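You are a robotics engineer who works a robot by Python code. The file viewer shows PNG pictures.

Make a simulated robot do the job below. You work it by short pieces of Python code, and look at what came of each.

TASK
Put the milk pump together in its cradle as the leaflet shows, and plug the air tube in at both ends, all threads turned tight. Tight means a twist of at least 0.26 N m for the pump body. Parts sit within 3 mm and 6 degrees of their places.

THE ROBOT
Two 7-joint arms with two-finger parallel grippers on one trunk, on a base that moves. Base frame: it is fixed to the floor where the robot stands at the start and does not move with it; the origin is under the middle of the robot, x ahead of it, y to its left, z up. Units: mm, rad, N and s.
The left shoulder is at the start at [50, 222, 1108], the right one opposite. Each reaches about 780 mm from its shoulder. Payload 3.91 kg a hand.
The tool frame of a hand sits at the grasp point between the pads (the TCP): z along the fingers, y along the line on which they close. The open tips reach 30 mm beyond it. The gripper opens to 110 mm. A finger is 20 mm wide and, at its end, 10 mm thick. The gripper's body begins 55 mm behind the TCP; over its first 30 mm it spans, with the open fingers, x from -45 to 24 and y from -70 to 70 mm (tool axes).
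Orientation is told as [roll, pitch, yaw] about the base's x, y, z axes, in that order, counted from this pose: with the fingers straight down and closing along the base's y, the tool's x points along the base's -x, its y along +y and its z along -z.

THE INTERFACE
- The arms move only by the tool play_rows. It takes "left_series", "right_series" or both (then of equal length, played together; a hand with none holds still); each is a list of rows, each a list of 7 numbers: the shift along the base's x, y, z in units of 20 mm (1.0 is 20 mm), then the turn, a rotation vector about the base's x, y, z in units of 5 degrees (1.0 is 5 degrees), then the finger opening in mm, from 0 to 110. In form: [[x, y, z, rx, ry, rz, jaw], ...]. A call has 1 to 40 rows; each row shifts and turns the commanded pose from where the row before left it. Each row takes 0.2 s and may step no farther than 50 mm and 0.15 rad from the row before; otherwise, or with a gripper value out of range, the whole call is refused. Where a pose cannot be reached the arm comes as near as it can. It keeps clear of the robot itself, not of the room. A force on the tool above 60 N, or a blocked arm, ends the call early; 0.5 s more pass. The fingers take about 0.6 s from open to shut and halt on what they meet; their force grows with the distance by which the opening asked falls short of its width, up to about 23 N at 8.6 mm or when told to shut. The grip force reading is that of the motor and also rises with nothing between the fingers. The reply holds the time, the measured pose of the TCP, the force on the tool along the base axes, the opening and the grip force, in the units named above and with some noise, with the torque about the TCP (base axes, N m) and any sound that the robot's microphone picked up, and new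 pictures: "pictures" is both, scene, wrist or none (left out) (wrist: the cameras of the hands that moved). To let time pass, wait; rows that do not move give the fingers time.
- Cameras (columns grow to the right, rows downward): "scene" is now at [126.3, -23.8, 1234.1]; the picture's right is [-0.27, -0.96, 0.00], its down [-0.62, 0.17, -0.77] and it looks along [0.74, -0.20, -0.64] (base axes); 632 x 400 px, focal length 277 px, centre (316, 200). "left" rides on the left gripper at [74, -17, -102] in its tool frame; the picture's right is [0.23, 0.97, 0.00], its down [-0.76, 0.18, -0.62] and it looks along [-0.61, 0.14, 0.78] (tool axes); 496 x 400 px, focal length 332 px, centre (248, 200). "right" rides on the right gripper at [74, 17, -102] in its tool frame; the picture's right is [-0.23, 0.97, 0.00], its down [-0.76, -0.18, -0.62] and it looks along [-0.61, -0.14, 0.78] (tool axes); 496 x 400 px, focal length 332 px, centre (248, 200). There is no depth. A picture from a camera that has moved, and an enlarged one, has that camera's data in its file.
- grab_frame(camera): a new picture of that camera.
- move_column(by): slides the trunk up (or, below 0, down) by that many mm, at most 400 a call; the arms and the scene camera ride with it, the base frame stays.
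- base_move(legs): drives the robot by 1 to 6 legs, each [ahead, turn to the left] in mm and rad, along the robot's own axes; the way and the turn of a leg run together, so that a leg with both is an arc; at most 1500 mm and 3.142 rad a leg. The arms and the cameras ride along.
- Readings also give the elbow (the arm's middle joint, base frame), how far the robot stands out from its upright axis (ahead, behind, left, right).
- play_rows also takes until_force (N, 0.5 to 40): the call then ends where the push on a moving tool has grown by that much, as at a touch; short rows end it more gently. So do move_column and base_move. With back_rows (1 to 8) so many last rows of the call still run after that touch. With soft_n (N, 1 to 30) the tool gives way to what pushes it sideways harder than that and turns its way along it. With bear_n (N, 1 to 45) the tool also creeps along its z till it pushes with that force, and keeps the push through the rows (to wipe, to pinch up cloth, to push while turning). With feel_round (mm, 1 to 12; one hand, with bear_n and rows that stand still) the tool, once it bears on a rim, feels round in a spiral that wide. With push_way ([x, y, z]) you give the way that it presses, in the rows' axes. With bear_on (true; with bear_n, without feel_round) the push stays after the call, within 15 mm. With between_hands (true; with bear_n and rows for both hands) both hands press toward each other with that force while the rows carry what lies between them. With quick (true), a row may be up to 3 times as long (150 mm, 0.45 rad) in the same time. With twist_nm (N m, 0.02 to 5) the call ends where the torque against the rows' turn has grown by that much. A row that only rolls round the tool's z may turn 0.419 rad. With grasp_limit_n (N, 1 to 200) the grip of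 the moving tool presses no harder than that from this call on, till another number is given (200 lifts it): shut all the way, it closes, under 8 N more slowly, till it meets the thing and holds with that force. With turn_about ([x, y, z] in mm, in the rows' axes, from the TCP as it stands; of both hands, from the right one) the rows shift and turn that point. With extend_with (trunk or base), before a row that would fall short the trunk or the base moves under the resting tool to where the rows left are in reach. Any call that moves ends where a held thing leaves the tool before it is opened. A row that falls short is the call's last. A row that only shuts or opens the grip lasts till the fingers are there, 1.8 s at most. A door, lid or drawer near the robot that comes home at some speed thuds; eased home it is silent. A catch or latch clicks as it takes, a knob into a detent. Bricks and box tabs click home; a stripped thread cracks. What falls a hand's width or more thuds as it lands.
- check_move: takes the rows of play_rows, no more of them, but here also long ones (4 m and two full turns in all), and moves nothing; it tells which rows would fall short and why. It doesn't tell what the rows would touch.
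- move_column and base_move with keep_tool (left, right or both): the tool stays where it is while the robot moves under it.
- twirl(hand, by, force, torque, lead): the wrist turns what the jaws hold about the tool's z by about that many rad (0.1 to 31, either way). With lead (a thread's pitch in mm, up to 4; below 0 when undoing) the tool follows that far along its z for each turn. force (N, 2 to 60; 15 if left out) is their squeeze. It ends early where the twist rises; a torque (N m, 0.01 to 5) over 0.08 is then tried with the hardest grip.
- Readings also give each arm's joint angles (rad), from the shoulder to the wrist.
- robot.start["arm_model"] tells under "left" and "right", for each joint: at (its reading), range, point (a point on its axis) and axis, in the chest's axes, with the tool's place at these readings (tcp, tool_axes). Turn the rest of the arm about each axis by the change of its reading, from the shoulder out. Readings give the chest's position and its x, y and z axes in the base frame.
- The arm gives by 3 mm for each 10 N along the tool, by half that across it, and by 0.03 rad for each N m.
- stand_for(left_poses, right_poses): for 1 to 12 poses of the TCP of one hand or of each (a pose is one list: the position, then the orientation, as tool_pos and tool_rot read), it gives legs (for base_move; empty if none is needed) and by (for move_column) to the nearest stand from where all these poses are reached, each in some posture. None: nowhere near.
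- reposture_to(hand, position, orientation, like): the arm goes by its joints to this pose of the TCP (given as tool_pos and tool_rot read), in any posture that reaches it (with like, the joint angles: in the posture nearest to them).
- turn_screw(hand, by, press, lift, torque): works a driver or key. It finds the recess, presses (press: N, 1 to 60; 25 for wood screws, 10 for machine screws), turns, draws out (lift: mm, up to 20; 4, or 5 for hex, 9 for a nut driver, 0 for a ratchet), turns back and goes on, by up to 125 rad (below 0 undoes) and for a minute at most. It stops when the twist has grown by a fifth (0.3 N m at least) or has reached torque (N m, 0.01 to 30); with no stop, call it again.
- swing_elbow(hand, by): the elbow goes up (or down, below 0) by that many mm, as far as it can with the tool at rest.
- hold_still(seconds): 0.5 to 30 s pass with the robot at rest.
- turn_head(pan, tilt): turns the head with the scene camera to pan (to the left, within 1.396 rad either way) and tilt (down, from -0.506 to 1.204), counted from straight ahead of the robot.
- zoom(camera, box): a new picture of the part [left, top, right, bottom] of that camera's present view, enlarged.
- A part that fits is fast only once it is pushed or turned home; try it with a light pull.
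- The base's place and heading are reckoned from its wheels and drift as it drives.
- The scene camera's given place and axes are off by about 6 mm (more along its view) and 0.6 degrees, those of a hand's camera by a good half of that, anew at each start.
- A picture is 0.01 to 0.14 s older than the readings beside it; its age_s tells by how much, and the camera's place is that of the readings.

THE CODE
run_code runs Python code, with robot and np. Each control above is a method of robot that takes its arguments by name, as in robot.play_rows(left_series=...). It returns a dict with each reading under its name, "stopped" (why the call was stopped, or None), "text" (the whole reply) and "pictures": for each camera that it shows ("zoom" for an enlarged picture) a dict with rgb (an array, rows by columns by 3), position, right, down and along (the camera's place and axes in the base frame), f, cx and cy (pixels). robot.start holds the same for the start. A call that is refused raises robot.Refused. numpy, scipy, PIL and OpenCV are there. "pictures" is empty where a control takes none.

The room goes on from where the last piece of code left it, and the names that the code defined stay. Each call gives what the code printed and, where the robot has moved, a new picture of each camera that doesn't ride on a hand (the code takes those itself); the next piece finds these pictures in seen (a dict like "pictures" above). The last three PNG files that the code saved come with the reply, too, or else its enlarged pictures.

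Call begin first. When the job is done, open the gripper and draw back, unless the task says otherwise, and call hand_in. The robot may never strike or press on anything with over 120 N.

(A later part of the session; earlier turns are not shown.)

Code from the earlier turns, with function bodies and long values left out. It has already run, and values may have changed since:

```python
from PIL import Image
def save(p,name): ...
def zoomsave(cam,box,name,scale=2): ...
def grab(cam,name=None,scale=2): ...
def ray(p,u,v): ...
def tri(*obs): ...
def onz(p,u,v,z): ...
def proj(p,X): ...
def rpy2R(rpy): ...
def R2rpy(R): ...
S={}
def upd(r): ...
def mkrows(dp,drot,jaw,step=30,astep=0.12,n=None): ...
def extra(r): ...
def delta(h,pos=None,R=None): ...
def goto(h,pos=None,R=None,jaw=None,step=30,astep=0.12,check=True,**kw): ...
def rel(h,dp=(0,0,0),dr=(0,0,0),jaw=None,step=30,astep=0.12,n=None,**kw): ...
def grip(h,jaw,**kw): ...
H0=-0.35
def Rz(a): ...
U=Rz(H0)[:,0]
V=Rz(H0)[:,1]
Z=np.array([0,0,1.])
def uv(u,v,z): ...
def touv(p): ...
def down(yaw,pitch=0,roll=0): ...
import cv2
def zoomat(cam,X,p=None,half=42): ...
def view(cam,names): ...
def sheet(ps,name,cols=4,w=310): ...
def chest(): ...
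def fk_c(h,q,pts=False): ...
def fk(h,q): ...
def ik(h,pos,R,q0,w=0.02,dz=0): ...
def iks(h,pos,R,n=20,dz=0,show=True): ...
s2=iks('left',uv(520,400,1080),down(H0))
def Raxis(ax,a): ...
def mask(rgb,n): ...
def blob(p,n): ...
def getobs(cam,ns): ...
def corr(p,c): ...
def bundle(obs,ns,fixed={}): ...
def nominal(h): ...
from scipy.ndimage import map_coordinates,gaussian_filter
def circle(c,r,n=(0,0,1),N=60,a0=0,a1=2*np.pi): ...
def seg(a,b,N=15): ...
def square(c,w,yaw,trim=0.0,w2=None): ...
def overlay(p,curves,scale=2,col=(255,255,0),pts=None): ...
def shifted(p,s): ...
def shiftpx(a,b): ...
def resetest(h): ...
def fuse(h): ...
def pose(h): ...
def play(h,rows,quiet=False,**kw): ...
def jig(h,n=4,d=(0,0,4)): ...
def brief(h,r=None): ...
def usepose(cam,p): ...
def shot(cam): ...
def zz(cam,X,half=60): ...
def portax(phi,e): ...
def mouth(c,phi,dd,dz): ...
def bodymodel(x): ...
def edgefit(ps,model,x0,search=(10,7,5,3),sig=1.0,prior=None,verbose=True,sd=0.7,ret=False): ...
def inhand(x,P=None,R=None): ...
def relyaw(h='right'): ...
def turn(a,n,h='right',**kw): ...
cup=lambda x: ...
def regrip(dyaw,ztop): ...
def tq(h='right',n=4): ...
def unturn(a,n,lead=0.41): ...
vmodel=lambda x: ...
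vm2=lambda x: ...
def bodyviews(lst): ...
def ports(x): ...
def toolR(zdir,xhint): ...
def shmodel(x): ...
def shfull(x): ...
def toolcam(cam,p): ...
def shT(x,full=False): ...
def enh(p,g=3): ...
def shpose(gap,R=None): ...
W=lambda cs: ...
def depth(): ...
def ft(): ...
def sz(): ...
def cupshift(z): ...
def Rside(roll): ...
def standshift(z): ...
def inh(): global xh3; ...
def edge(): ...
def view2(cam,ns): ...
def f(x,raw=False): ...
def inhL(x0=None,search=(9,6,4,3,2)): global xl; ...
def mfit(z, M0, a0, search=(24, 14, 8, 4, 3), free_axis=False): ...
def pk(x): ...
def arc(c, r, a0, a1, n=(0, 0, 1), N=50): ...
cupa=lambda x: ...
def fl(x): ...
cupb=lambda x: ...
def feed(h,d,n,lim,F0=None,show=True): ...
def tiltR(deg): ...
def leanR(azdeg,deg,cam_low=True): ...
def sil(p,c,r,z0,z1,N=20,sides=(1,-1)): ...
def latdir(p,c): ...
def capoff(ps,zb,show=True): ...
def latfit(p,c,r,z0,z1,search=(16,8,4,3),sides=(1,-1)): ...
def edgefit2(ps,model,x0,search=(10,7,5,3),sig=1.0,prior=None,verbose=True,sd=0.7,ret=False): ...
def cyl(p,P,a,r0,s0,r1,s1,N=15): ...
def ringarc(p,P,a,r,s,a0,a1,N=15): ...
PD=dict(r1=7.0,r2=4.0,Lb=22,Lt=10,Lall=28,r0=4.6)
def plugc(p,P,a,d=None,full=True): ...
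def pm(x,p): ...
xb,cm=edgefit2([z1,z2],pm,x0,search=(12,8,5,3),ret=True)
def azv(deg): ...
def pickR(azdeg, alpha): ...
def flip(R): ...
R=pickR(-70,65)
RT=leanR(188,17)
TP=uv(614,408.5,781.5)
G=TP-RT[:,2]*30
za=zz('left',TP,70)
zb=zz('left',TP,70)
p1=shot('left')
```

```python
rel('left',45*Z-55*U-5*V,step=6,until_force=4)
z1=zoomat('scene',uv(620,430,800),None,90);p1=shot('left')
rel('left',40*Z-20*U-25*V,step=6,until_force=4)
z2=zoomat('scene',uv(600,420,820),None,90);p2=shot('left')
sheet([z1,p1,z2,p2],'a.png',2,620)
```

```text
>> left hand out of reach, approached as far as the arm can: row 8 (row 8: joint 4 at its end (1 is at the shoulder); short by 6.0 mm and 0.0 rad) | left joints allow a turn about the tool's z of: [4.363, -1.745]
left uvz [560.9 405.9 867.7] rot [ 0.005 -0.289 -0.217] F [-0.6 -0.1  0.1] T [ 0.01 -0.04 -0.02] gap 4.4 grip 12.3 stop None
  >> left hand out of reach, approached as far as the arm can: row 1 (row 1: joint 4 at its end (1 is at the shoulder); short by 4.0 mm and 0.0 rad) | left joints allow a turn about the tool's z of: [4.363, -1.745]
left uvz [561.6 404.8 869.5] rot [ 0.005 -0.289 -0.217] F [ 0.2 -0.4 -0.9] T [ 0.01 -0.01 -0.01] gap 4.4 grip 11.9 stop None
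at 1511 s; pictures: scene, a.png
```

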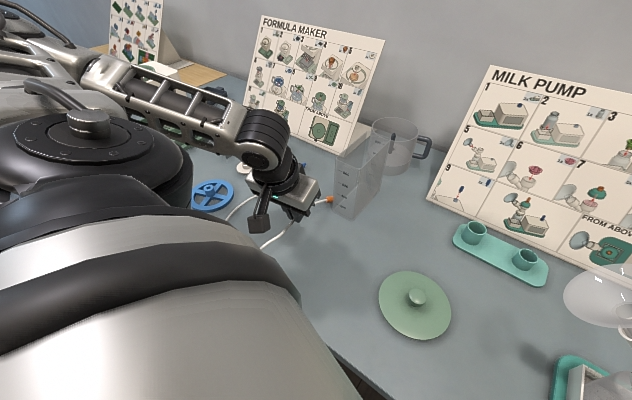

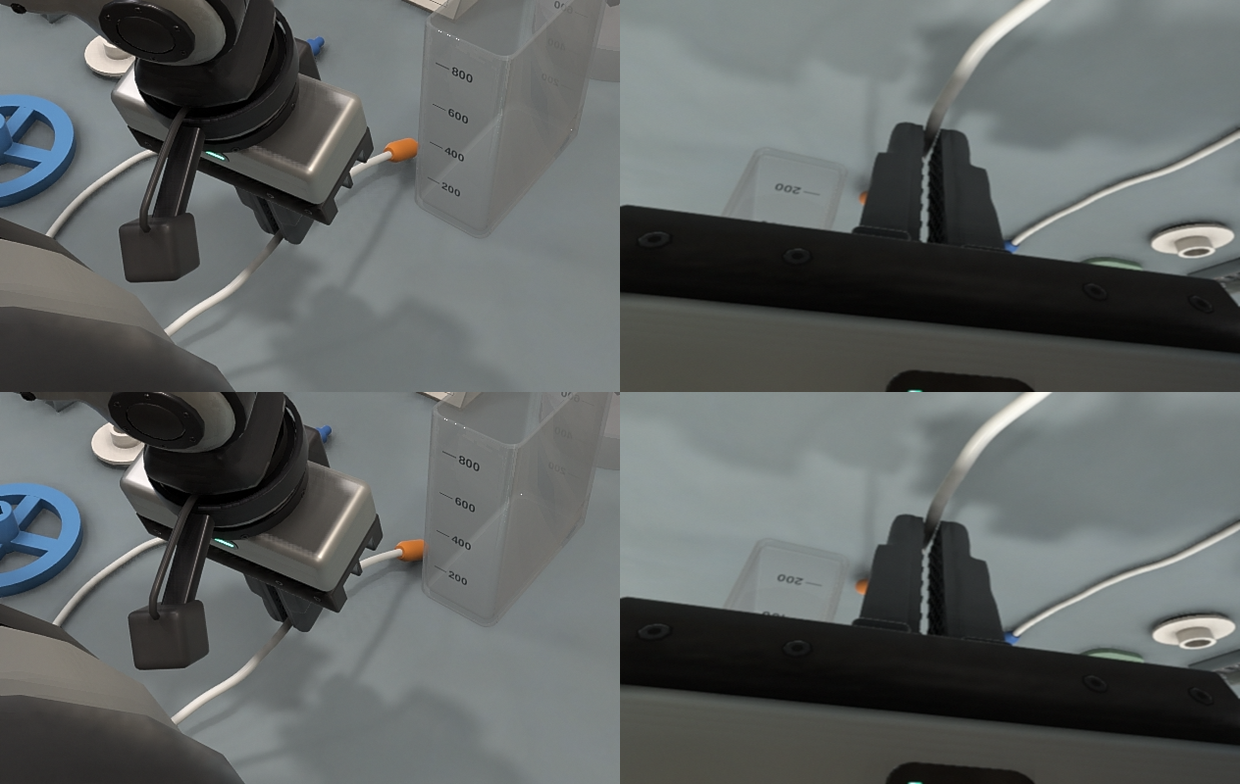

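```python
resetest('left')
Pt,Rt=pose('left');tip=Pt+Rt[:,2]*30;print(touv(tip))
RT2=down(H0+0.14)
goto('left',uv(545,420,872),RT2,step=8,astep=0.05)
z1=zoomat('scene',uv(600,420,820),None,90);p1=shot('left')
goto('left',uv(520,420,930),RT2,step=8,astep=0.05)
z2=zoomat('scene',uv(580,420,840),None,90);p2=shot('left')
sheet([z1,p1,z2,p2],'a.png',2,620)
```

```text
[570.125 406.016 840.744]
  >> left joints allow a turn about the tool's z of: [4.014, -1.92]
left uvz [544.9 420.3 871.5] rot [-0.01   0.001 -0.207] F [ 0.6  0.1 -0.1] T [0.03 0.04 0.01] gap 4.4 grip 11.8 stop None
  >> left joints allow a turn about the tool's z of: [4.014, -1.92]
left uvz [520.2 419.7 929.9] rot [ 0.002 -0.003 -0.205] F [-0.8 -0.2 -0.3] T [-0.02 -0.04  0.01] gap 4.4 grip 12.1 stop None
at 1517 s; pictures: scene, a.png
```

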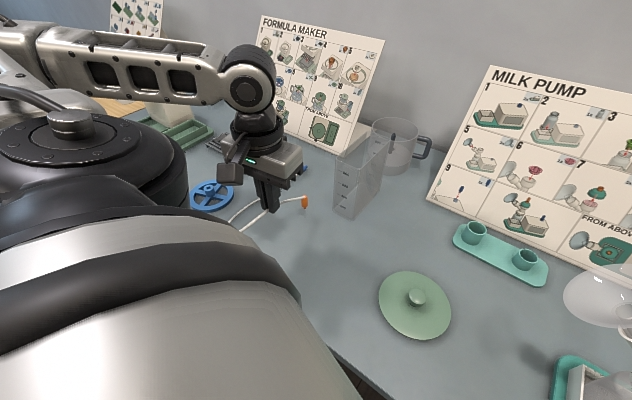

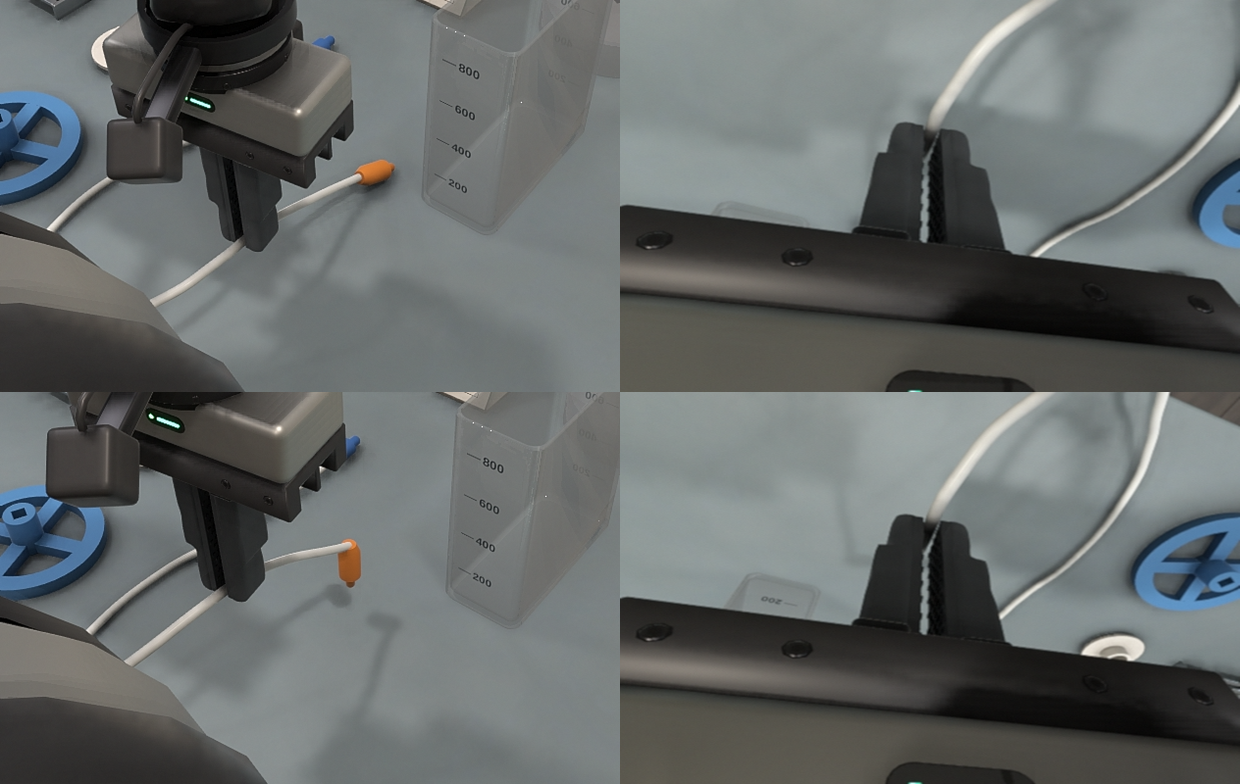

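```python
upd(robot.turn_head(pan=0.55,tilt=0.8))
goto('left',uv(520,370,950),down(H0-0.7),step=10,astep=0.05)
s1=grab('scene')
goto('left',uv(500,290,960),down(H0-1.4),step=10,astep=0.05)
s2=grab('scene')
RLH=leanR(90,15)
goto('left',uv(490,215,965),RLH,step=10,astep=0.05)
s3=grab('scene');p1=shot('left')
sheet([s1,s2,s3,p1],'a.png',2,632)
```

```text
Traceback (most recent call last):
  File "code151", line 2, in <module>
    goto('left',uv(520,370,950),down(H0-0.7),step=10,astep=0.05)
    ~~~~^^^^^^^^^^^^^^^^^^^^^^^^^^^^^^^^^^^^^^^^^^^^^^^^^^^^^^^^
  File "code6", line 28, in goto
    if 'every row is in reach' not in t: raise RuntimeError(t)
                                         ^^^^^^^^^^^^^^^^^^^^^
RuntimeError: left hand would fall short: row 5, 8 (row 5: joint 4 at its end (1 is at the shoulder); short by 7.0 mm and 0.087 rad; the last pose is in reach with the trunk moved by -100.0 mm; with extend_with the robot looks for a place from which the rows are in reach)
at 1519 s; pictures: scene
```

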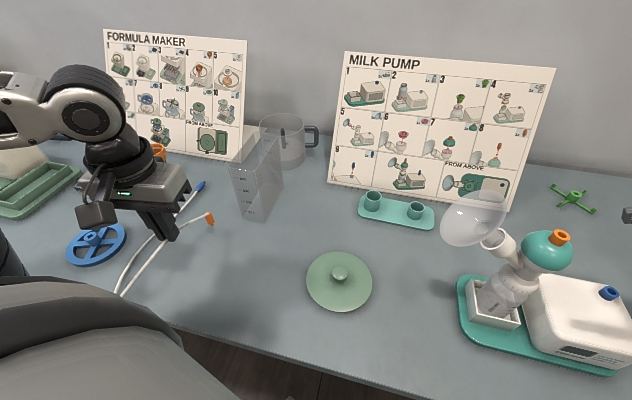

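```python
rel('right',(0,0,60))
r=robot.base_move(legs=[[-115,0]],keep_tool='left');upd(r);print(r['text'][:1500])
resetest('left');resetest('right')
print(touv(pose('left')[0]),touv(pose('right')[0]))
```

```text
>> right joints allow a turn about the tool's z of: [4.538, -1.745]
right uvz [ 574.7 -202.8 1071.9] rot [-0.005 -1.076  1.226] F [0.4 0.2 0.3] T [-0.02  0.    0.01] gap 80.5 grip 0.1 stop None
clock: 1522.7
left_tool_pos: [636.4, 212.2, 930.5]
left_tool_rot: [0.003, -0.004, -0.21]
left_contact_force: [-0.3, -0.4, -0.4]
left_wrist_torque: [-0.01, 0.01, 0.0]
left_finger_gap: 4.4
left_grasp_force: 11.7
left_joint angles: [1.3, 1.543, -1.342, 2.133, 1.538, -1.541, 1.049]
left_elbow: [529.0, 477.1, 1130.2]
right_tool_pos: [381.2, -317.6, 1072.0]
right_tool_rot: [-0.003, -1.079, 1.225]
right_contact_force: [0.6, -0.1, 0.4]
right_wrist_torque: [-0.04, -0.02, 0.01]
right_finger_gap: 80.5
right_grasp_force: 0.0
right_joint angles: [1.353, 0.911, -1.124, 1.361, 2.454, -1.613, -1.328]
right_elbow: [58.2, -378.9, 1095.2]
trunk travel left (down, up): [-374.0, 108.0]
robot x, y, heading: [139.1, 120.5, -0.67]
stands out: [562.0, 293.0, 581.0, 514.0]
chest position: [145.4, 120.8, 1131.3]
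chest axes: [[0.7839, -0.6209, 0.0002], [0.6209, 0.7839, 0.0], [-0.0001, 0.0001, 1.0]]
head pan, tilt: [0.55, 0.799]
[525.054 417.555 930.5  ] [ 466.993 -167.632 1072.   ]
at 1523 s; pictures: scene
```

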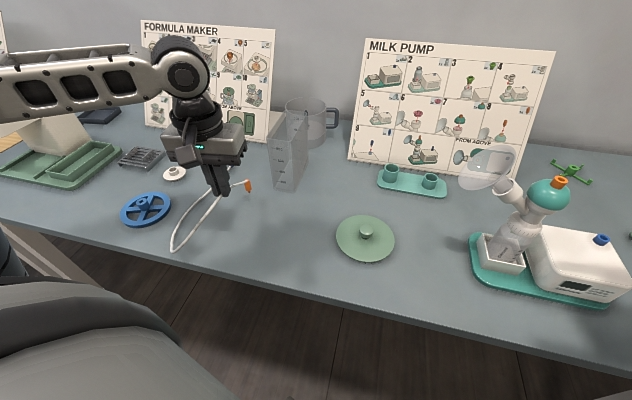

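```python
goto('left',uv(520,370,950),down(H0-0.7),step=10,astep=0.05)
s1=grab('scene')
goto('left',uv(510,290,960),down(H0-1.4),step=10,astep=0.05)
s2=grab('scene')
RLH=leanR(85,12)
goto('left',uv(505,215,965),RLH,step=10,astep=0.05)
s3=grab('scene');p1=shot('left')
sheet([s1,s2,s3,p1],'a.png',2,632)
```

```text
>> left joints allow a turn about the tool's z of: [3.316, -2.618]
left uvz [520.4 369.1 949.6] rot [ 0.002  0.001 -1.048] F [-1.1  0.5 -0.1] T [ 0.02 -0.01 -0.01] gap 4.4 grip 12.1 stop None
  >> left joints allow a turn about the tool's z of: [2.793, -2.967]
left uvz [509.4 290.7 959.9] rot [ 0.003  0.005 -1.745] F [ 0.5 -0.9 -0.1] T [-0.02 -0.04  0.01] gap 4.4 grip 12.3 stop None
  >> left joints allow a turn about the tool's z of: [2.793, -3.142]
left uvz [504.8 215.5 965.1] rot [ 0.003 -0.214 -2.01 ] F [-0.2  2.1 -0.1] T [-0.01  0.02  0.  ] gap 4.4 grip 12.0 stop None
at 1533 s; pictures: scene, a.png
```

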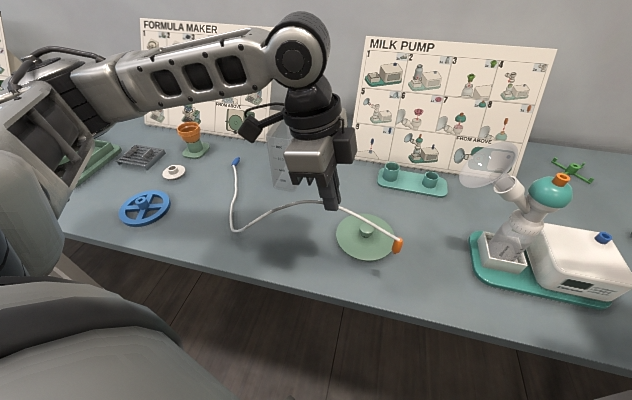

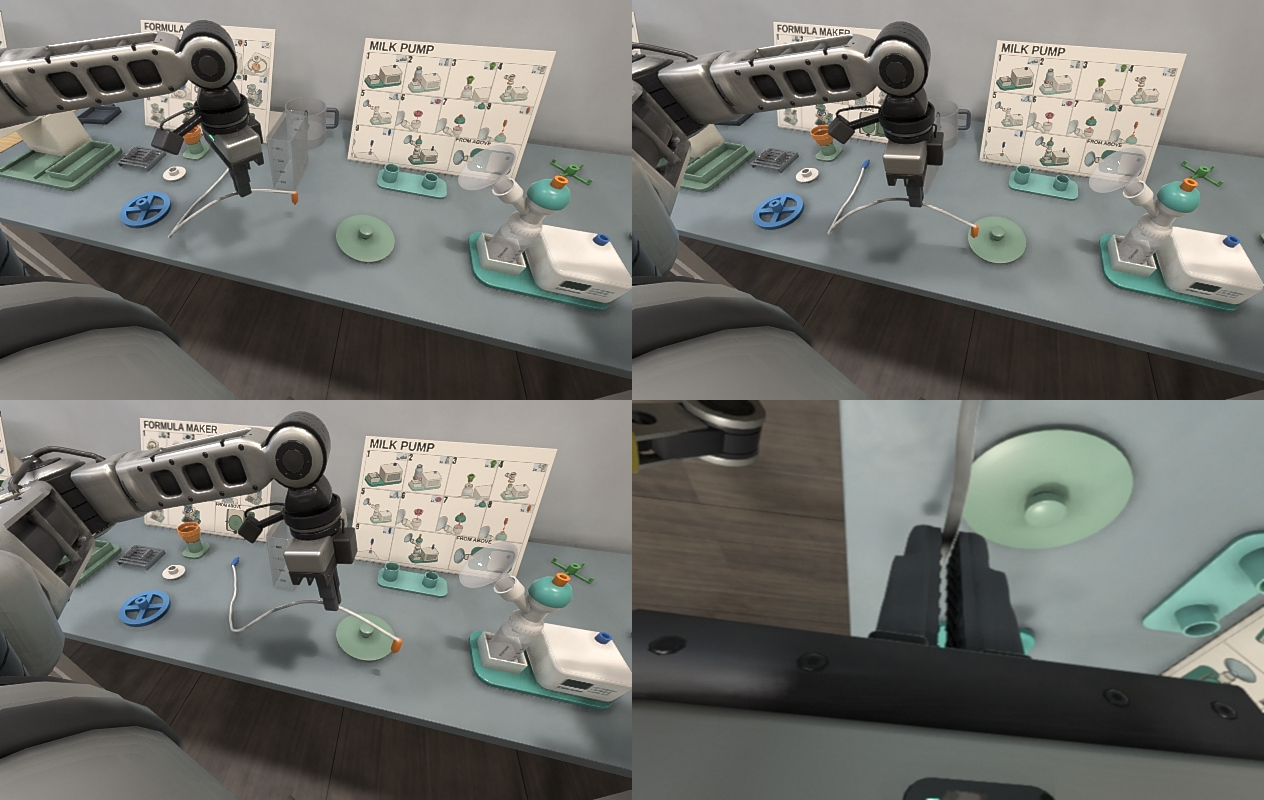

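```python
upd(robot.turn_head(pan=0.2,tilt=0.7))
RG=leanR(-125,35)
goto('right',uv(430,-100,1020),RG,jaw=40)
goto('right',uv(440,20,935),RG,step=15)
jig('right',2)
p1=shot('right')
def colc(p,kind):
    r=p['rgb'].astype(float);R_,G_,B_=r[...,0],r[...,1],r[...,2]
    m=(R_>1.55*G_)&(G_>1.25*B_)&(R_>70) if kind=='orange' else (B_>1.45*G_*0.9)&(B_>1.8*R_)&(B_>60)
    n,l,st,ce=cv2.connectedComponentsWithStats(m.astype(np.uint8))
    return [(int(st[i,4]),(ce[i]+.5).round(1)) for i in np.argsort(-st[:,4])[:6] if i>0 and st[i,4]>8]
ps=grab('scene')
print(colc(p1,'orange'),colc(ps,'orange'))
Image.fromarray(cv2.resize(p1['rgb'],None,fx=2,fy=2,interpolation=cv2.INTER_CUBIC)).save('a.png')
```

```text
>> right joints allow a turn about the tool's z of: [3.316, -2.618]
right uvz [ 430.7 -100.4 1020.2] rot [-0.01  -0.614  0.616] F [ 0.3 -0.3  0.5] T [-0.01 -0.02  0.02] gap 42.0 grip 0.0 stop None
  >> right joints allow a turn about the tool's z of: [2.967, -3.142]
right uvz [439.6  19.9 934.1] rot [ 0.    -0.609  0.61 ] F [-0.3 -0.1 -0.1] T [-0.01  0.02  0.01] gap 39.9 grip 0.1 stop None
[(678, array([276.4, 160.8])), (33, array([481.8, 212.7])), (11, array([494. , 216.1])), (11, array([ 43.6, 237. ]))] [(381, array([ 67.6, 201.1])), (71, array([319.5, 268.9])), (48, array([431.6, 176.8]))]
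at 1543 s; pictures: scene, a.png
```

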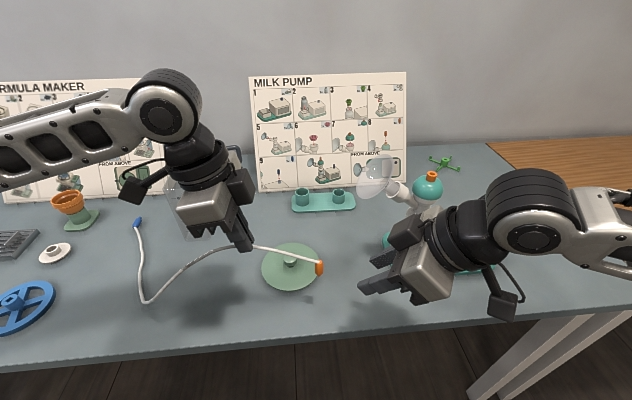

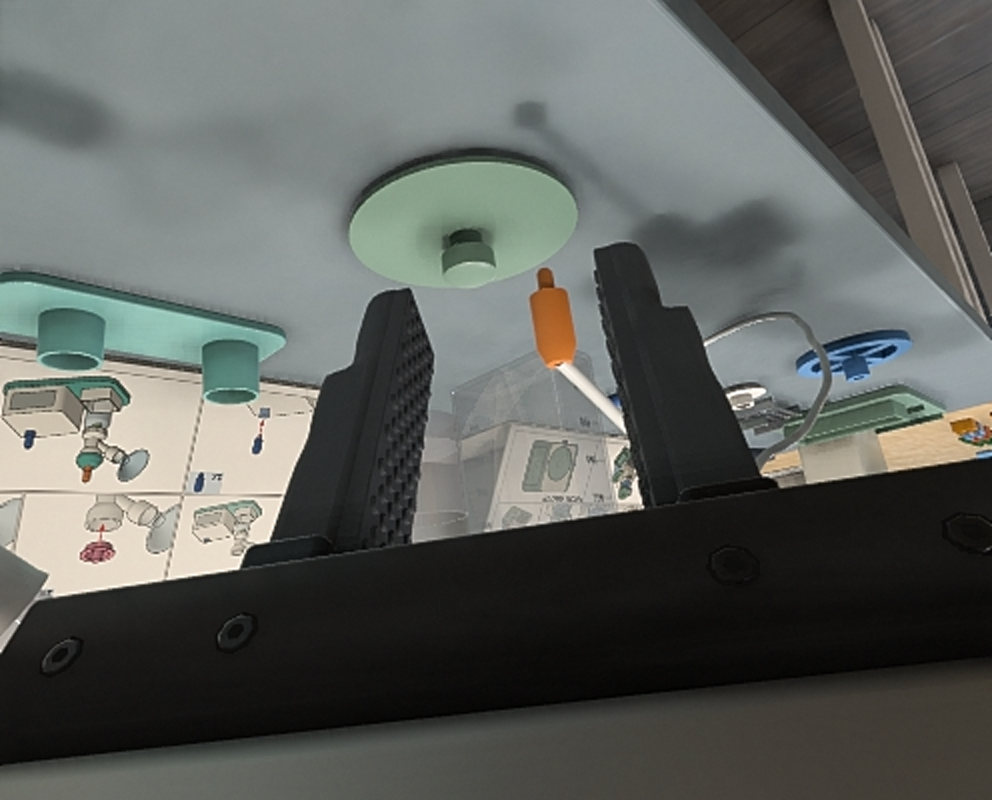

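```python
OPl,res=tri((p1,276.4,160.8),(ps,319.5,268.9));print(touv(OPl),res)
z1=zz('right',OPl,40)
goto('right',OPl-RG@np.array([-8,0,72]),RG,step=10)
jig('right',2,d=(0,0,3))
z2=zz('right',OPl,50)
def tipdir(ax,ay): 
    a=-Z+ax*U+ay*V;return a/np.linalg.norm(a)
def cen(p,kind): 
    c=colc(p,kind)[0][1];return (p,c[0],c[1])
c,res=tri(cen(z1,'orange'),cen(z2,'orange'));print(touv(c),res)
pmv=lambda x,p:plugc(p,x[:3],tipdir(x[3],x[4]))
xo,cm=edgefit2([z1,z2],pmv,np.r_[c-11*Z,0,0],search=(16,10,6,4,3),ret=True,prior=lambda x:x[3:5]*10)
print(touv(xo[:3]))
sheet([overlay(p,pmv(xo,p)) for p in cm],'a.png',2,640)
```

```text
[488.69  101.331 883.346] [0.1, 0.1]
  >> right joints allow a turn about the tool's z of: [3.316, -3.316]
right uvz [461.3  62.1 937.9] rot [ 0.001 -0.609  0.607] F [ 0.1 -0.1  0. ] T [ 0.01  0.01 -0.02] gap 39.9 grip 0.2 stop None
[489.417 102.393 883.025] [0.0, 0.0]
fit [496.037 -70.949 872.448   0.019   0.03 ] median res px 0.48 n 137 shifts [ 0.  -0.1 -0.   0.1]
[490.292 103.443 872.448]
at 1547 s; pictures: scene, a.png
```

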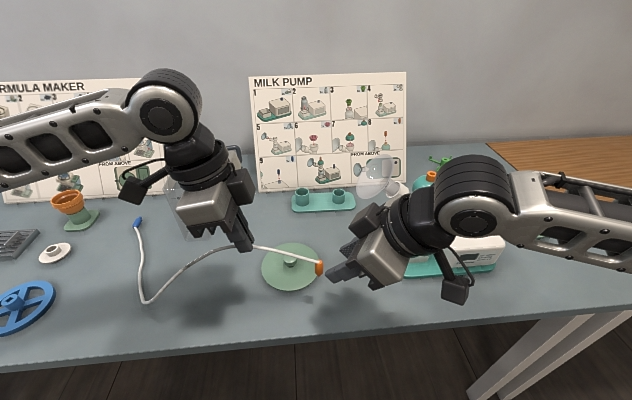

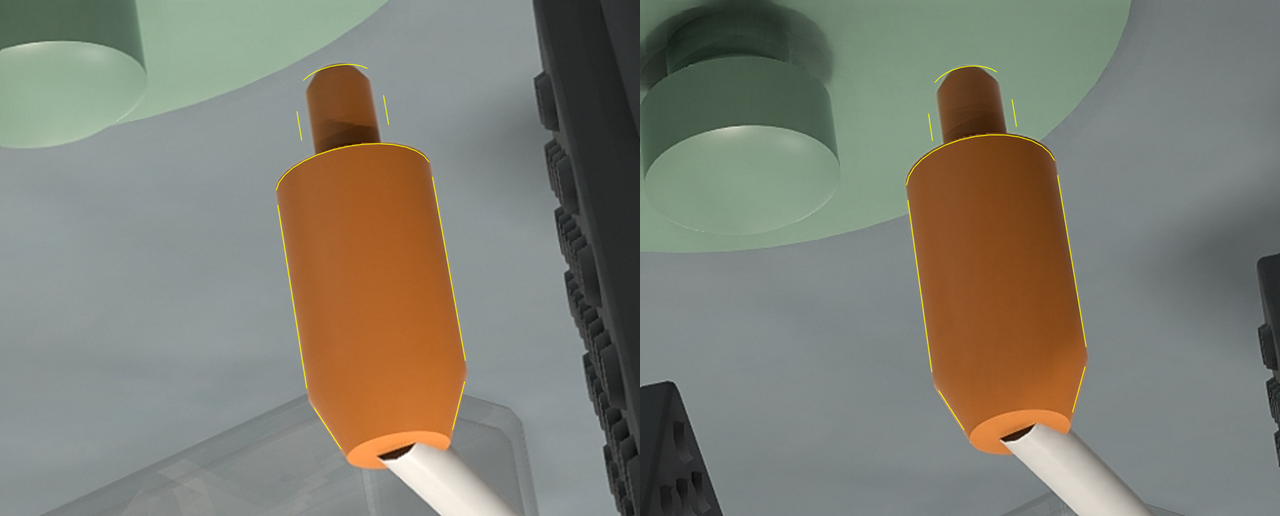

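```python
PDo=dict(PD);PDo['r2']=3.05
pmo=lambda x,p:plugc(p,x[:3],tipdir(x[3],x[4]),PDo)
xo=edgefit2([z1,z2],pmo,xo,search=(5,3),prior=lambda x:x[3:5]*10)
SHT=np.array([7.6,0.7,34.4])
G=xo[:3]-RG@SHT
goto('right',G-RG[:,2]*35,RG,step=10)
goto('right',G,RG,step=6)
za=zz('right',xo[:3]+8*Z,65)
def plugfit(d,x0=None,search=(12,8,5,3),show='b.png',h='right'):
    z=toolcam(h,robot.zoom(camera=h,box=[190,70,330,183])['pictures']['zoom'])
    a0=RG.T@(-Z)
    def md(x,p):
        a=a0+np.array([x[3]*a0[2],x[4],-x[3]*a0[0]]);a/=np.linalg.norm(a);P=x[:3]
        return cyl(p,P,a,d['r1'],-14,d['r1'],-1)+cyl(p,P,a,d['r2'],5.5,d['r2'],8,8)+[ringarc(p,P,a,d['r1'],0,-1.2,1.2)]
    return z,md
Pt,Rt=pose('right')
x1=edgefit2([za],pmo,xo,search=(10,6,4,3),sd=0.01,prior=lambda x:np.r_[x[3:5]*100,(x[:3]-xo[:3])*0.5]);print((x1[:3]-Pt)@Rt)
Image.fromarray(overlay(za,pmo(x1,za))).save('a.png')
```

```text
fit [496.329 -70.766 871.968  -0.01   -0.006] median res px 0.51 n 180 shifts [-0.  -0.1  0.   0.1]
  >> right joints allow a turn about the tool's z of: [3.316, -3.316]
right uvz [471.9  75.8 933.4] rot [ 0.002 -0.611  0.609] F [-0.4  0.9  0. ] T [0. 0. 0.] gap 39.9 grip 0.0 stop None
  >> right joints allow a turn about the tool's z of: [3.316, -6.283]
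right uvz [483.3  92.2 904.5] rot [ 0.    -0.607  0.611] F [-0.3  0.1 -0.1] T [-0.04  0.03 -0.02] gap 39.9 grip 0.1 stop None
fit [497.023 -70.194 872.484  -0.004  -0.003] median res px 0.42 n 93 shifts [-0. -0.]
[ 6.404  0.76  34.555]
at 1549 s; pictures: scene, a.png
```

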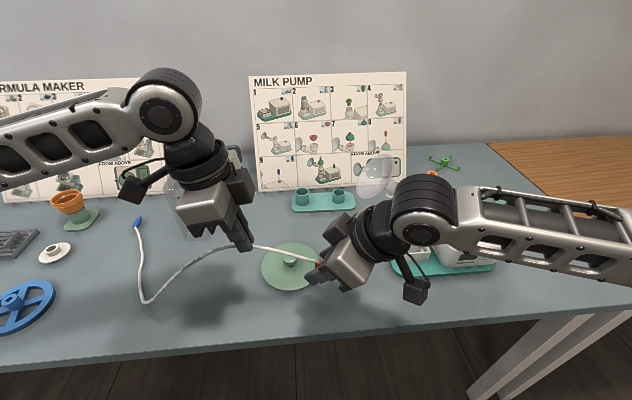

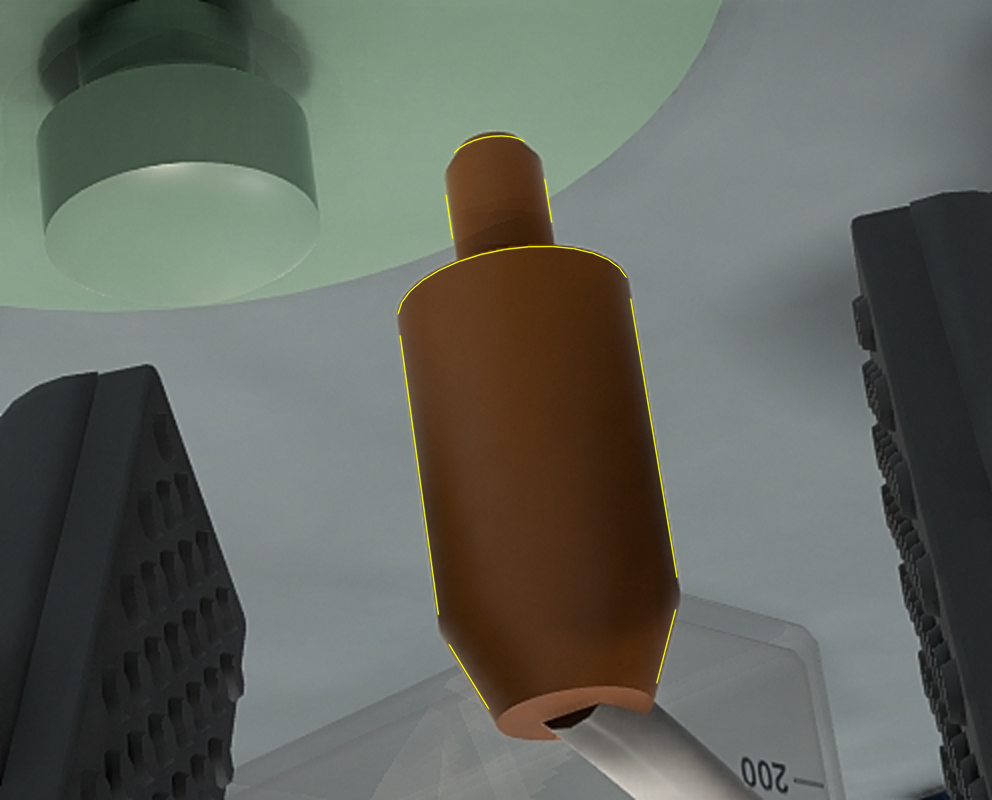

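```python
rel('right',Rt@np.array([-1.0,0,0.2]),jaw=22,n=2,quiet=True)
grip('right',0,grasp_limit_n=6)
grip('right',0,grasp_limit_n=200);upd(robot.hold_still(seconds=1));brief('right') if False else print(S['right_finger_gap'],S['right_grasp_force'])
zb=zz('right',xo[:3]+8*Z,65)
zs=zoomat('scene',xo[:3]+12*Z,None,30)
sheet([zb,zs],'a.png',2,640)
```

```text
>> right joints allow a turn about the tool's z of: [3.316, -6.283]
right uvz [483.6  92.9 904.8] rot [-0.001 -0.611  0.608] F [-0.6 -0.6  0.1] T [-0.02 -0.01 -0.01] gap 13.3 grip 5.9 stop None
  >> right joints allow a turn about the tool's z of: [3.316, -6.283]
right uvz [483.6  92.9 904.8] rot [-0.001 -0.611  0.608] F [-0.5  0.1 -0.1] T [ 0.04 -0.02 -0.03] gap 12.9 grip 23.2 stop None
12.9 23.0
at 1553 s; pictures: scene, a.png
```

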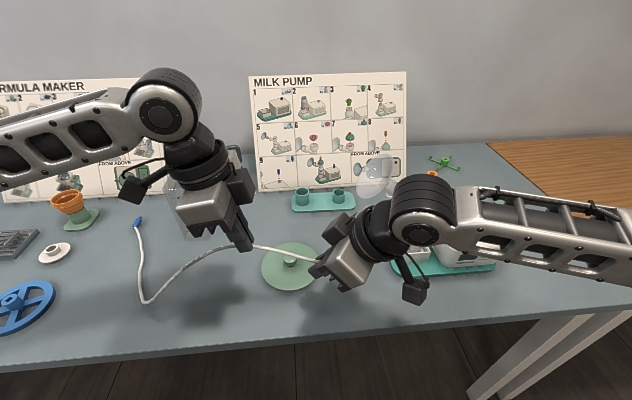

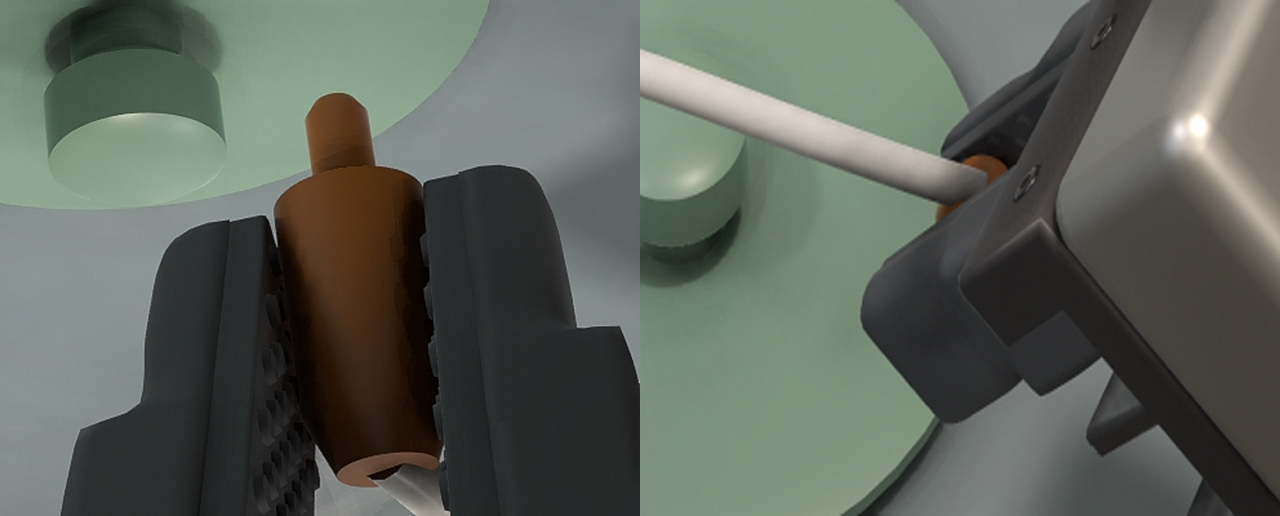

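```python
goto('left',uv(503,206,895),down(H0-1.57-0.08),step=8,astep=0.04)
grip('left',36)
rel('left',(0,0,50),step=8)
p1=shot('left');s1=grab('scene')
sheet([p1,s1],'a.png',2,632)
```

```text
>> left joints allow a turn about the tool's z of: [2.793, -3.142]
left uvz [502.7 205.8 894.7] rot [ 0.002  0.002 -1.998] F [-0.1  0.1  0.1] T [ 0.02 -0.03  0.02] gap 4.4 grip 12.4 stop None
  >> left joints allow a turn about the tool's z of: [2.793, -3.142]
left uvz [502.6 205.7 894.5] rot [-0.008  0.001 -2.001] F [1.1 0.  0.2] T [-0.04  0.03  0.04] gap 35.8 grip 0.0 stop None
  >> left joints allow a turn about the tool's z of: [2.793, -3.142]
left uvz [502.6 205.6 944.2] rot [-0.008  0.    -2.001] F [ 0.1  0.4 -0.2] T [ 0.01 -0.03  0.02] gap 35.8 grip 0.0 stop None
at 1559 s; pictures: scene, a.png
```

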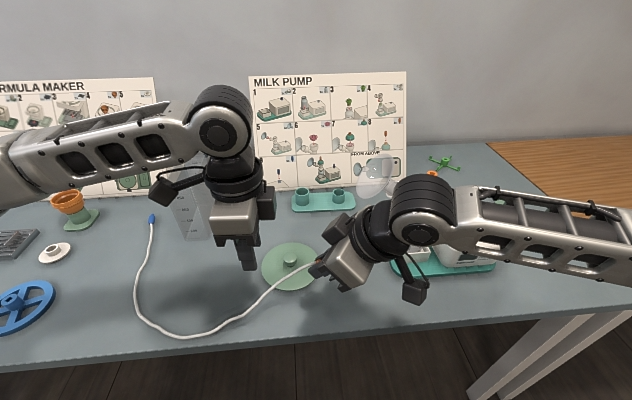

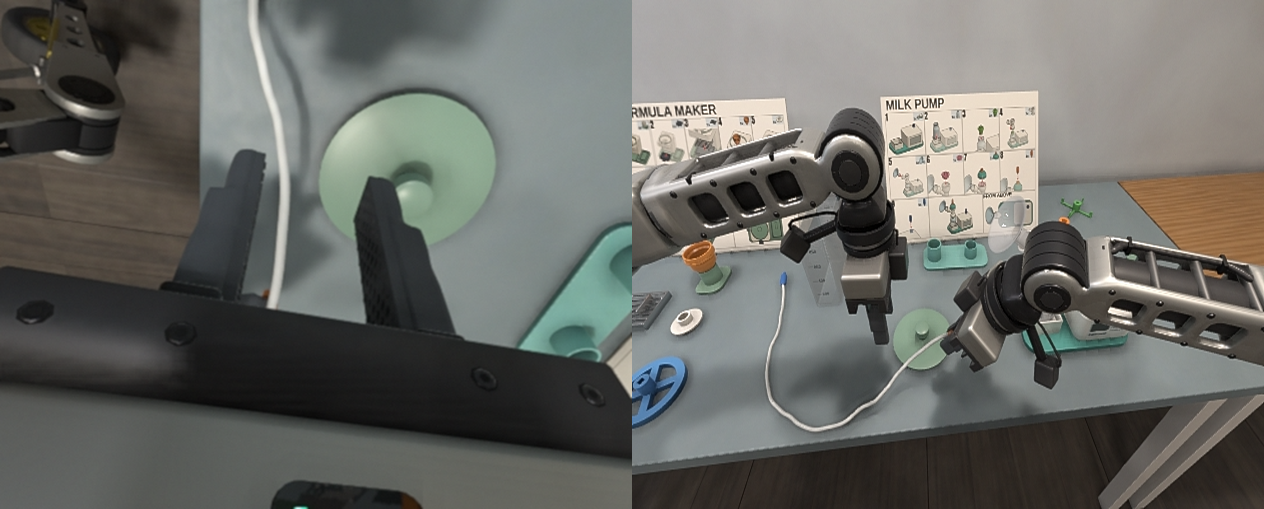

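```python
print(touv(onz(s1,152.5,218,787)) if True else 0)
goto('left',uv(540,330,990),down(H0-0.8))
RT=leanR(190,8)
goto('left',uv(600,470,900),RT,jaw=50,step=20)
jig('left',2)
p1=shot('left')
Image.fromarray(overlay(p1,[np.array([uv(u,420,782.5),uv(u,520,782.5)]) for u in (580,600,620,640,660,680,700)]+[np.array([uv(570,v,782.5),uv(710,v,782.5)]) for v in (430,450,470,490,510)])).save('a.png')
```

```text
[753.415 476.122 787.   ]
  >> left joints allow a turn about the tool's z of: [3.316, -2.618]
left uvz [540.1 329.9 989.8] rot [-0.003  0.    -1.152] F [ 0.  -0.1  0. ] T [-0.04  0.03  0.  ] gap 35.8 grip 0.0 stop None
  >> left joints allow a turn about the tool's z of: [3.84, -2.094]
left uvz [600.6 470.5 899.1] rot [ 0.006 -0.136 -0.172] F [0.5 0.  0. ] T [ 0.02 -0.01 -0.01] gap 49.6 grip 0.1 stop None
at 1569 s; pictures: scene, a.png
```

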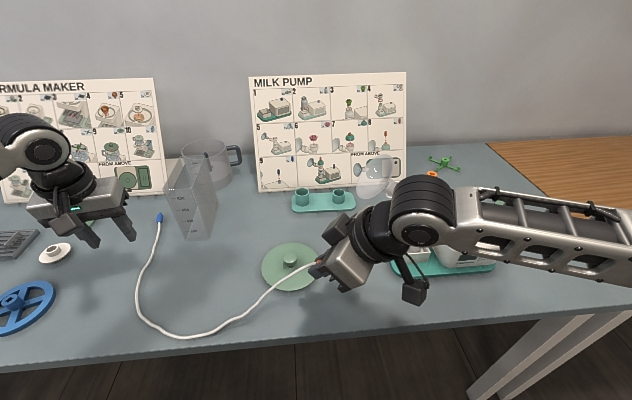

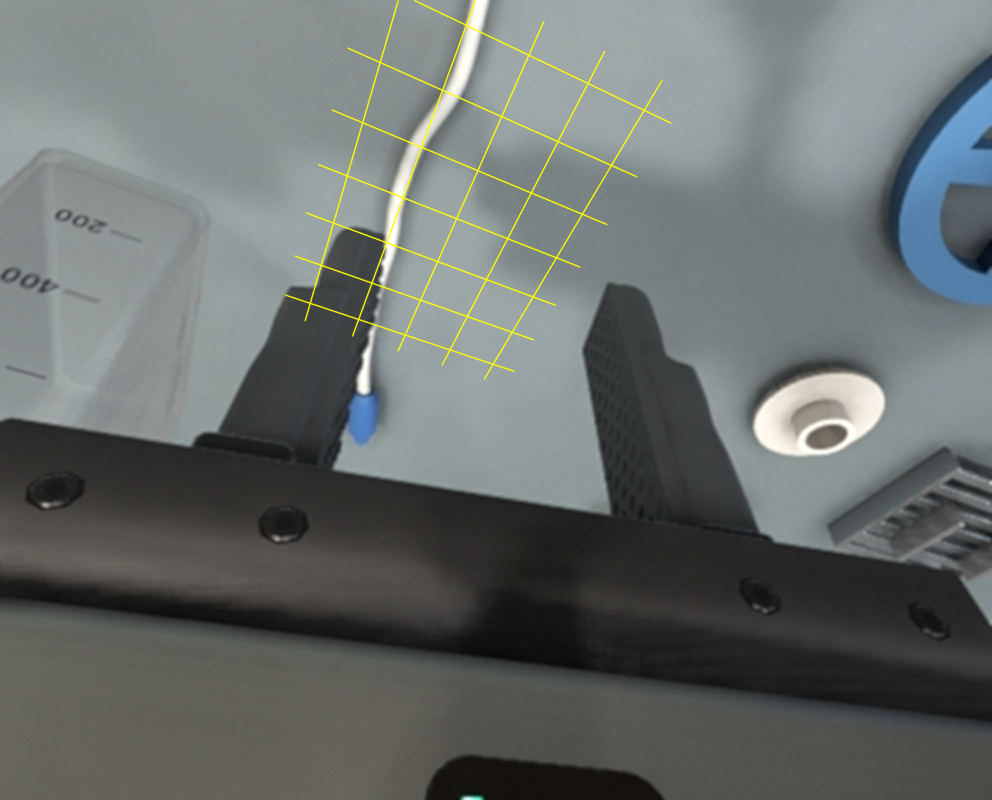

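```python
def tubeat(p,u,v0,z=782.5,w=25):
    vs=np.arange(v0-w,v0+w,0.25);q=proj(p,np.array([uv(u,v,z) for v in vs]))
    I=map_coordinates(p['rgb'].astype(float).mean(2),[q[:,1]-.5,q[:,0]-.5],order=1);m=I>(I.max()+np.median(I))/2
    return vs[m].mean().round(1),m.sum()*0.25
RT=leanR(178,10)
TP=uv(623,446,781.5)
G=TP-RT[:,2]*30
goto('left',G+30*Z,RT,jaw=36,step=20)
p1=shot('left');vs=[tubeat(p1,u,446,w=12) for u in (605,613,623)];print(vs)
TP=uv(623,vs[-1][0],781.5);G=TP-RT[:,2]*30
r=goto('left',G-3*Z,RT,step=4,until_force=2.5)
za=zz('left',TP,70)
Image.fromarray(za['rgb']).save('a.png')
```

```text
>> left joints allow a turn about the tool's z of: [3.665, -2.269]
left uvz [617.8 445.9 840.9] rot [ 0.001 -0.175 -0.389] F [ 0.  -0.4 -0.1] T [ 0.02  0.   -0.01] gap 35.6 grip 0.1 stop None
[(np.float64(450.8), np.float64(4.25)), (np.float64(447.6), np.float64(4.0)), (np.float64(446.1), np.float64(4.5))]
  >> left joints allow a turn about the tool's z of: [3.665, -2.269] | stopped in row 9 (left hand): the force on the tool changed by as much as was asked; the commanded pose now lies on the row's line, as far along as the tool got
left uvz [617.2 446.1 810.2] rot [ 0.001 -0.176 -0.387] F [-0.1 -0.3 -0.2] T [-0.01  0.03  0.02] gap 35.6 grip 0.0 stop stopped in row 9 (left hand): the force on the tool changed by as much as was asked; the commanded pose now lies on the row's line, as far along as the tool got
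at 1576 s; pictures: scene, a.png
```

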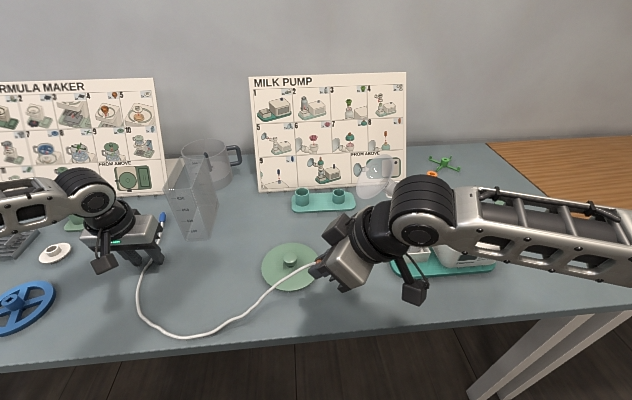

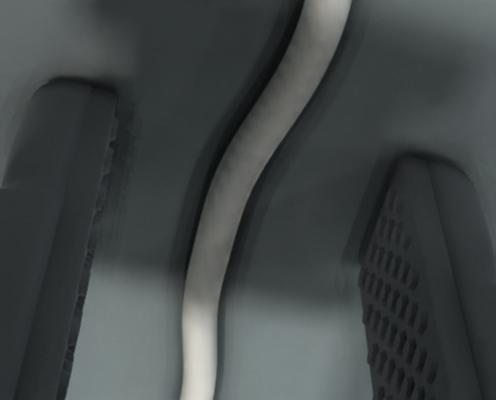

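```python
grip('left',0,grasp_limit_n=12)
RT2=down(H0)
goto('left',uv(590,450,835),RT2,step=6,astep=0.03)
s1=grab('scene')
goto('left',uv(530,445,890),RT2,step=8)
s2=grab('scene')
goto('left',uv(500,420,960),RT2,step=8)
s3=grab('scene');p1=shot('left')
sheet([s1,s2,s3,p1],'a.png',2,632)
```

```text
>> left joints allow a turn about the tool's z of: [3.665, -2.269]
left uvz [617.2 446.1 810.2] rot [ 0.    -0.179 -0.379] F [-0.1  0.5  0.1] T [0.02 0.03 0.01] gap 4.8 grip 11.7 stop None
  >> left joints allow a turn about the tool's z of: [3.665, -2.269]
left uvz [589.6 450.  835.9] rot [-0.005  0.003 -0.351] F [ 0.4 -0.8  0.4] T [ 0.    0.   -0.01] gap 4.8 grip 11.7 stop None
  >> left joints allow a turn about the tool's z of: [3.665, -2.094]
left uvz [529.9 444.4 890. ] rot [ 0.004  0.    -0.348] F [ 0.1  1.2 -0.8] T [-0.01  0.   -0.02] gap 4.8 grip 12.4 stop None
  >> left joints allow a turn about the tool's z of: [3.84, -1.92]
left uvz [499.7 420.  959.6] rot [ 0.004  0.    -0.348] F [-0.2 -0.6  0.4] T [0.01 0.01 0.03] gap 4.8 grip 11.9 stop None
at 1589 s; pictures: scene, a.png
```

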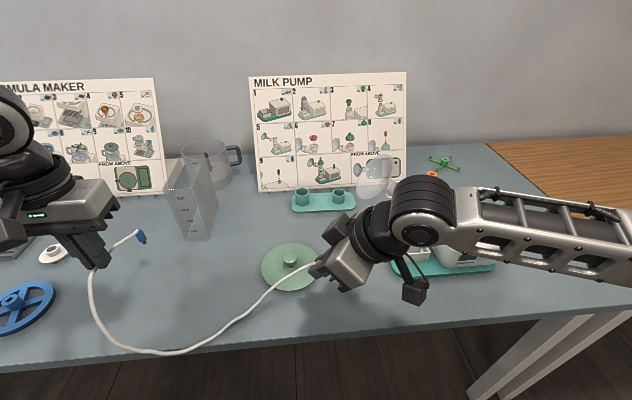

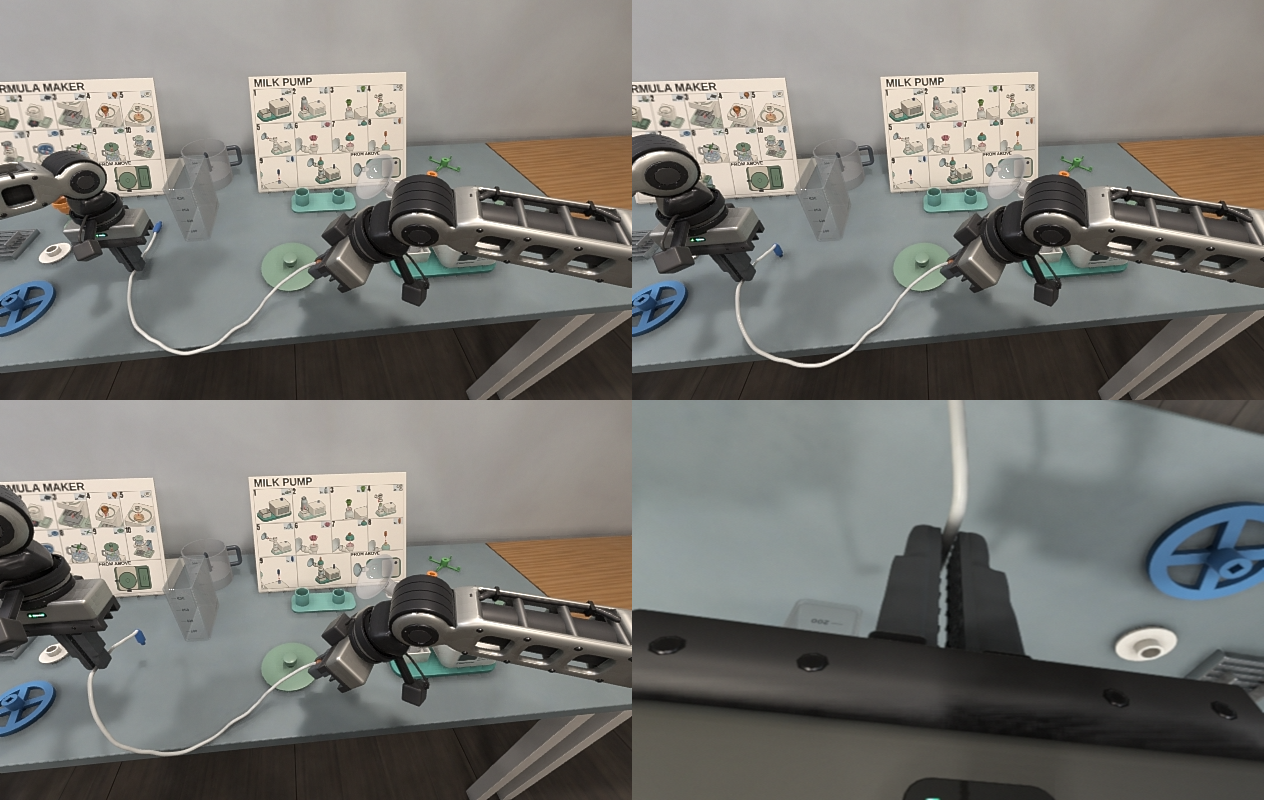

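```python
goto('left',uv(510,330,1000),RT2,step=15)
goto('right',uv(440,30,990),RG,step=15)
s1=grab('scene')
goto('left',uv(505,230,1040),RT2,step=15)
goto('right',uv(450,-100,1075),RG,step=15)
s2=grab('scene')
goto('left',uv(470,150,1050),RT2,step=15)
RI2=leanR(-100,35)
goto('right',uv(545,-125,1075),RI2,step=15,astep=0.06)
s3=grab('scene');p1=shot('right')
sheet([s1,s2,s3,p1],'a.png',2,632)
```

```text
>> left joints allow a turn about the tool's z of: [4.189, -1.745]
left uvz [510.  330.  999.6] rot [-0.003  0.002 -0.35 ] F [-0.3 -0.6 -1.2] T [-0.03  0.01 -0.02] gap 4.8 grip 11.9 stop None
  >> right joints allow a turn about the tool's z of: [2.793, -3.142]
right uvz [439.6  30.1 989.9] rot [ 0.    -0.609  0.611] F [-0.2 -0.1 -0.5] T [ 0.    0.01 -0.02] gap 12.9 grip 22.4 stop None
  >> left joints allow a turn about the tool's z of: [4.538, -1.571]
left uvz [ 505.   229.7 1040.3] rot [-0.004  0.002 -0.347] F [0.9 0.1 0.3] T [ 0.01  0.02 -0.04] gap 4.8 grip 11.7 stop None
  >> right joints allow a turn about the tool's z of: [3.316, -2.793]
right uvz [ 450.  -100.2 1074.6] rot [ 0.    -0.611  0.61 ] F [-0.1  0.4  1. ] T [ 0.02  0.01 -0.01] gap 12.9 grip 23.1 stop None
  >> left joints allow a turn about the tool's z of: [4.712, -1.222]
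left uvz [ 469.8  149.7 1049.6] rot [ 0.001 -0.001 -0.354] F [ 0.3  0.  -0.4] T [-0.02  0.    0.  ] gap 4.8 grip 12.0 stop None
  >> right joints allow a turn about the tool's z of: [4.189, -1.92]
right uvz [ 545.1 -125.  1074.9] rot [-0.002 -0.609  1.048] F [-0.5 -0.7  0.3] T [ 0.03 -0.01  0.03] gap 12.9 grip 22.1 stop None
at 1603 s; pictures: scene, a.png
```

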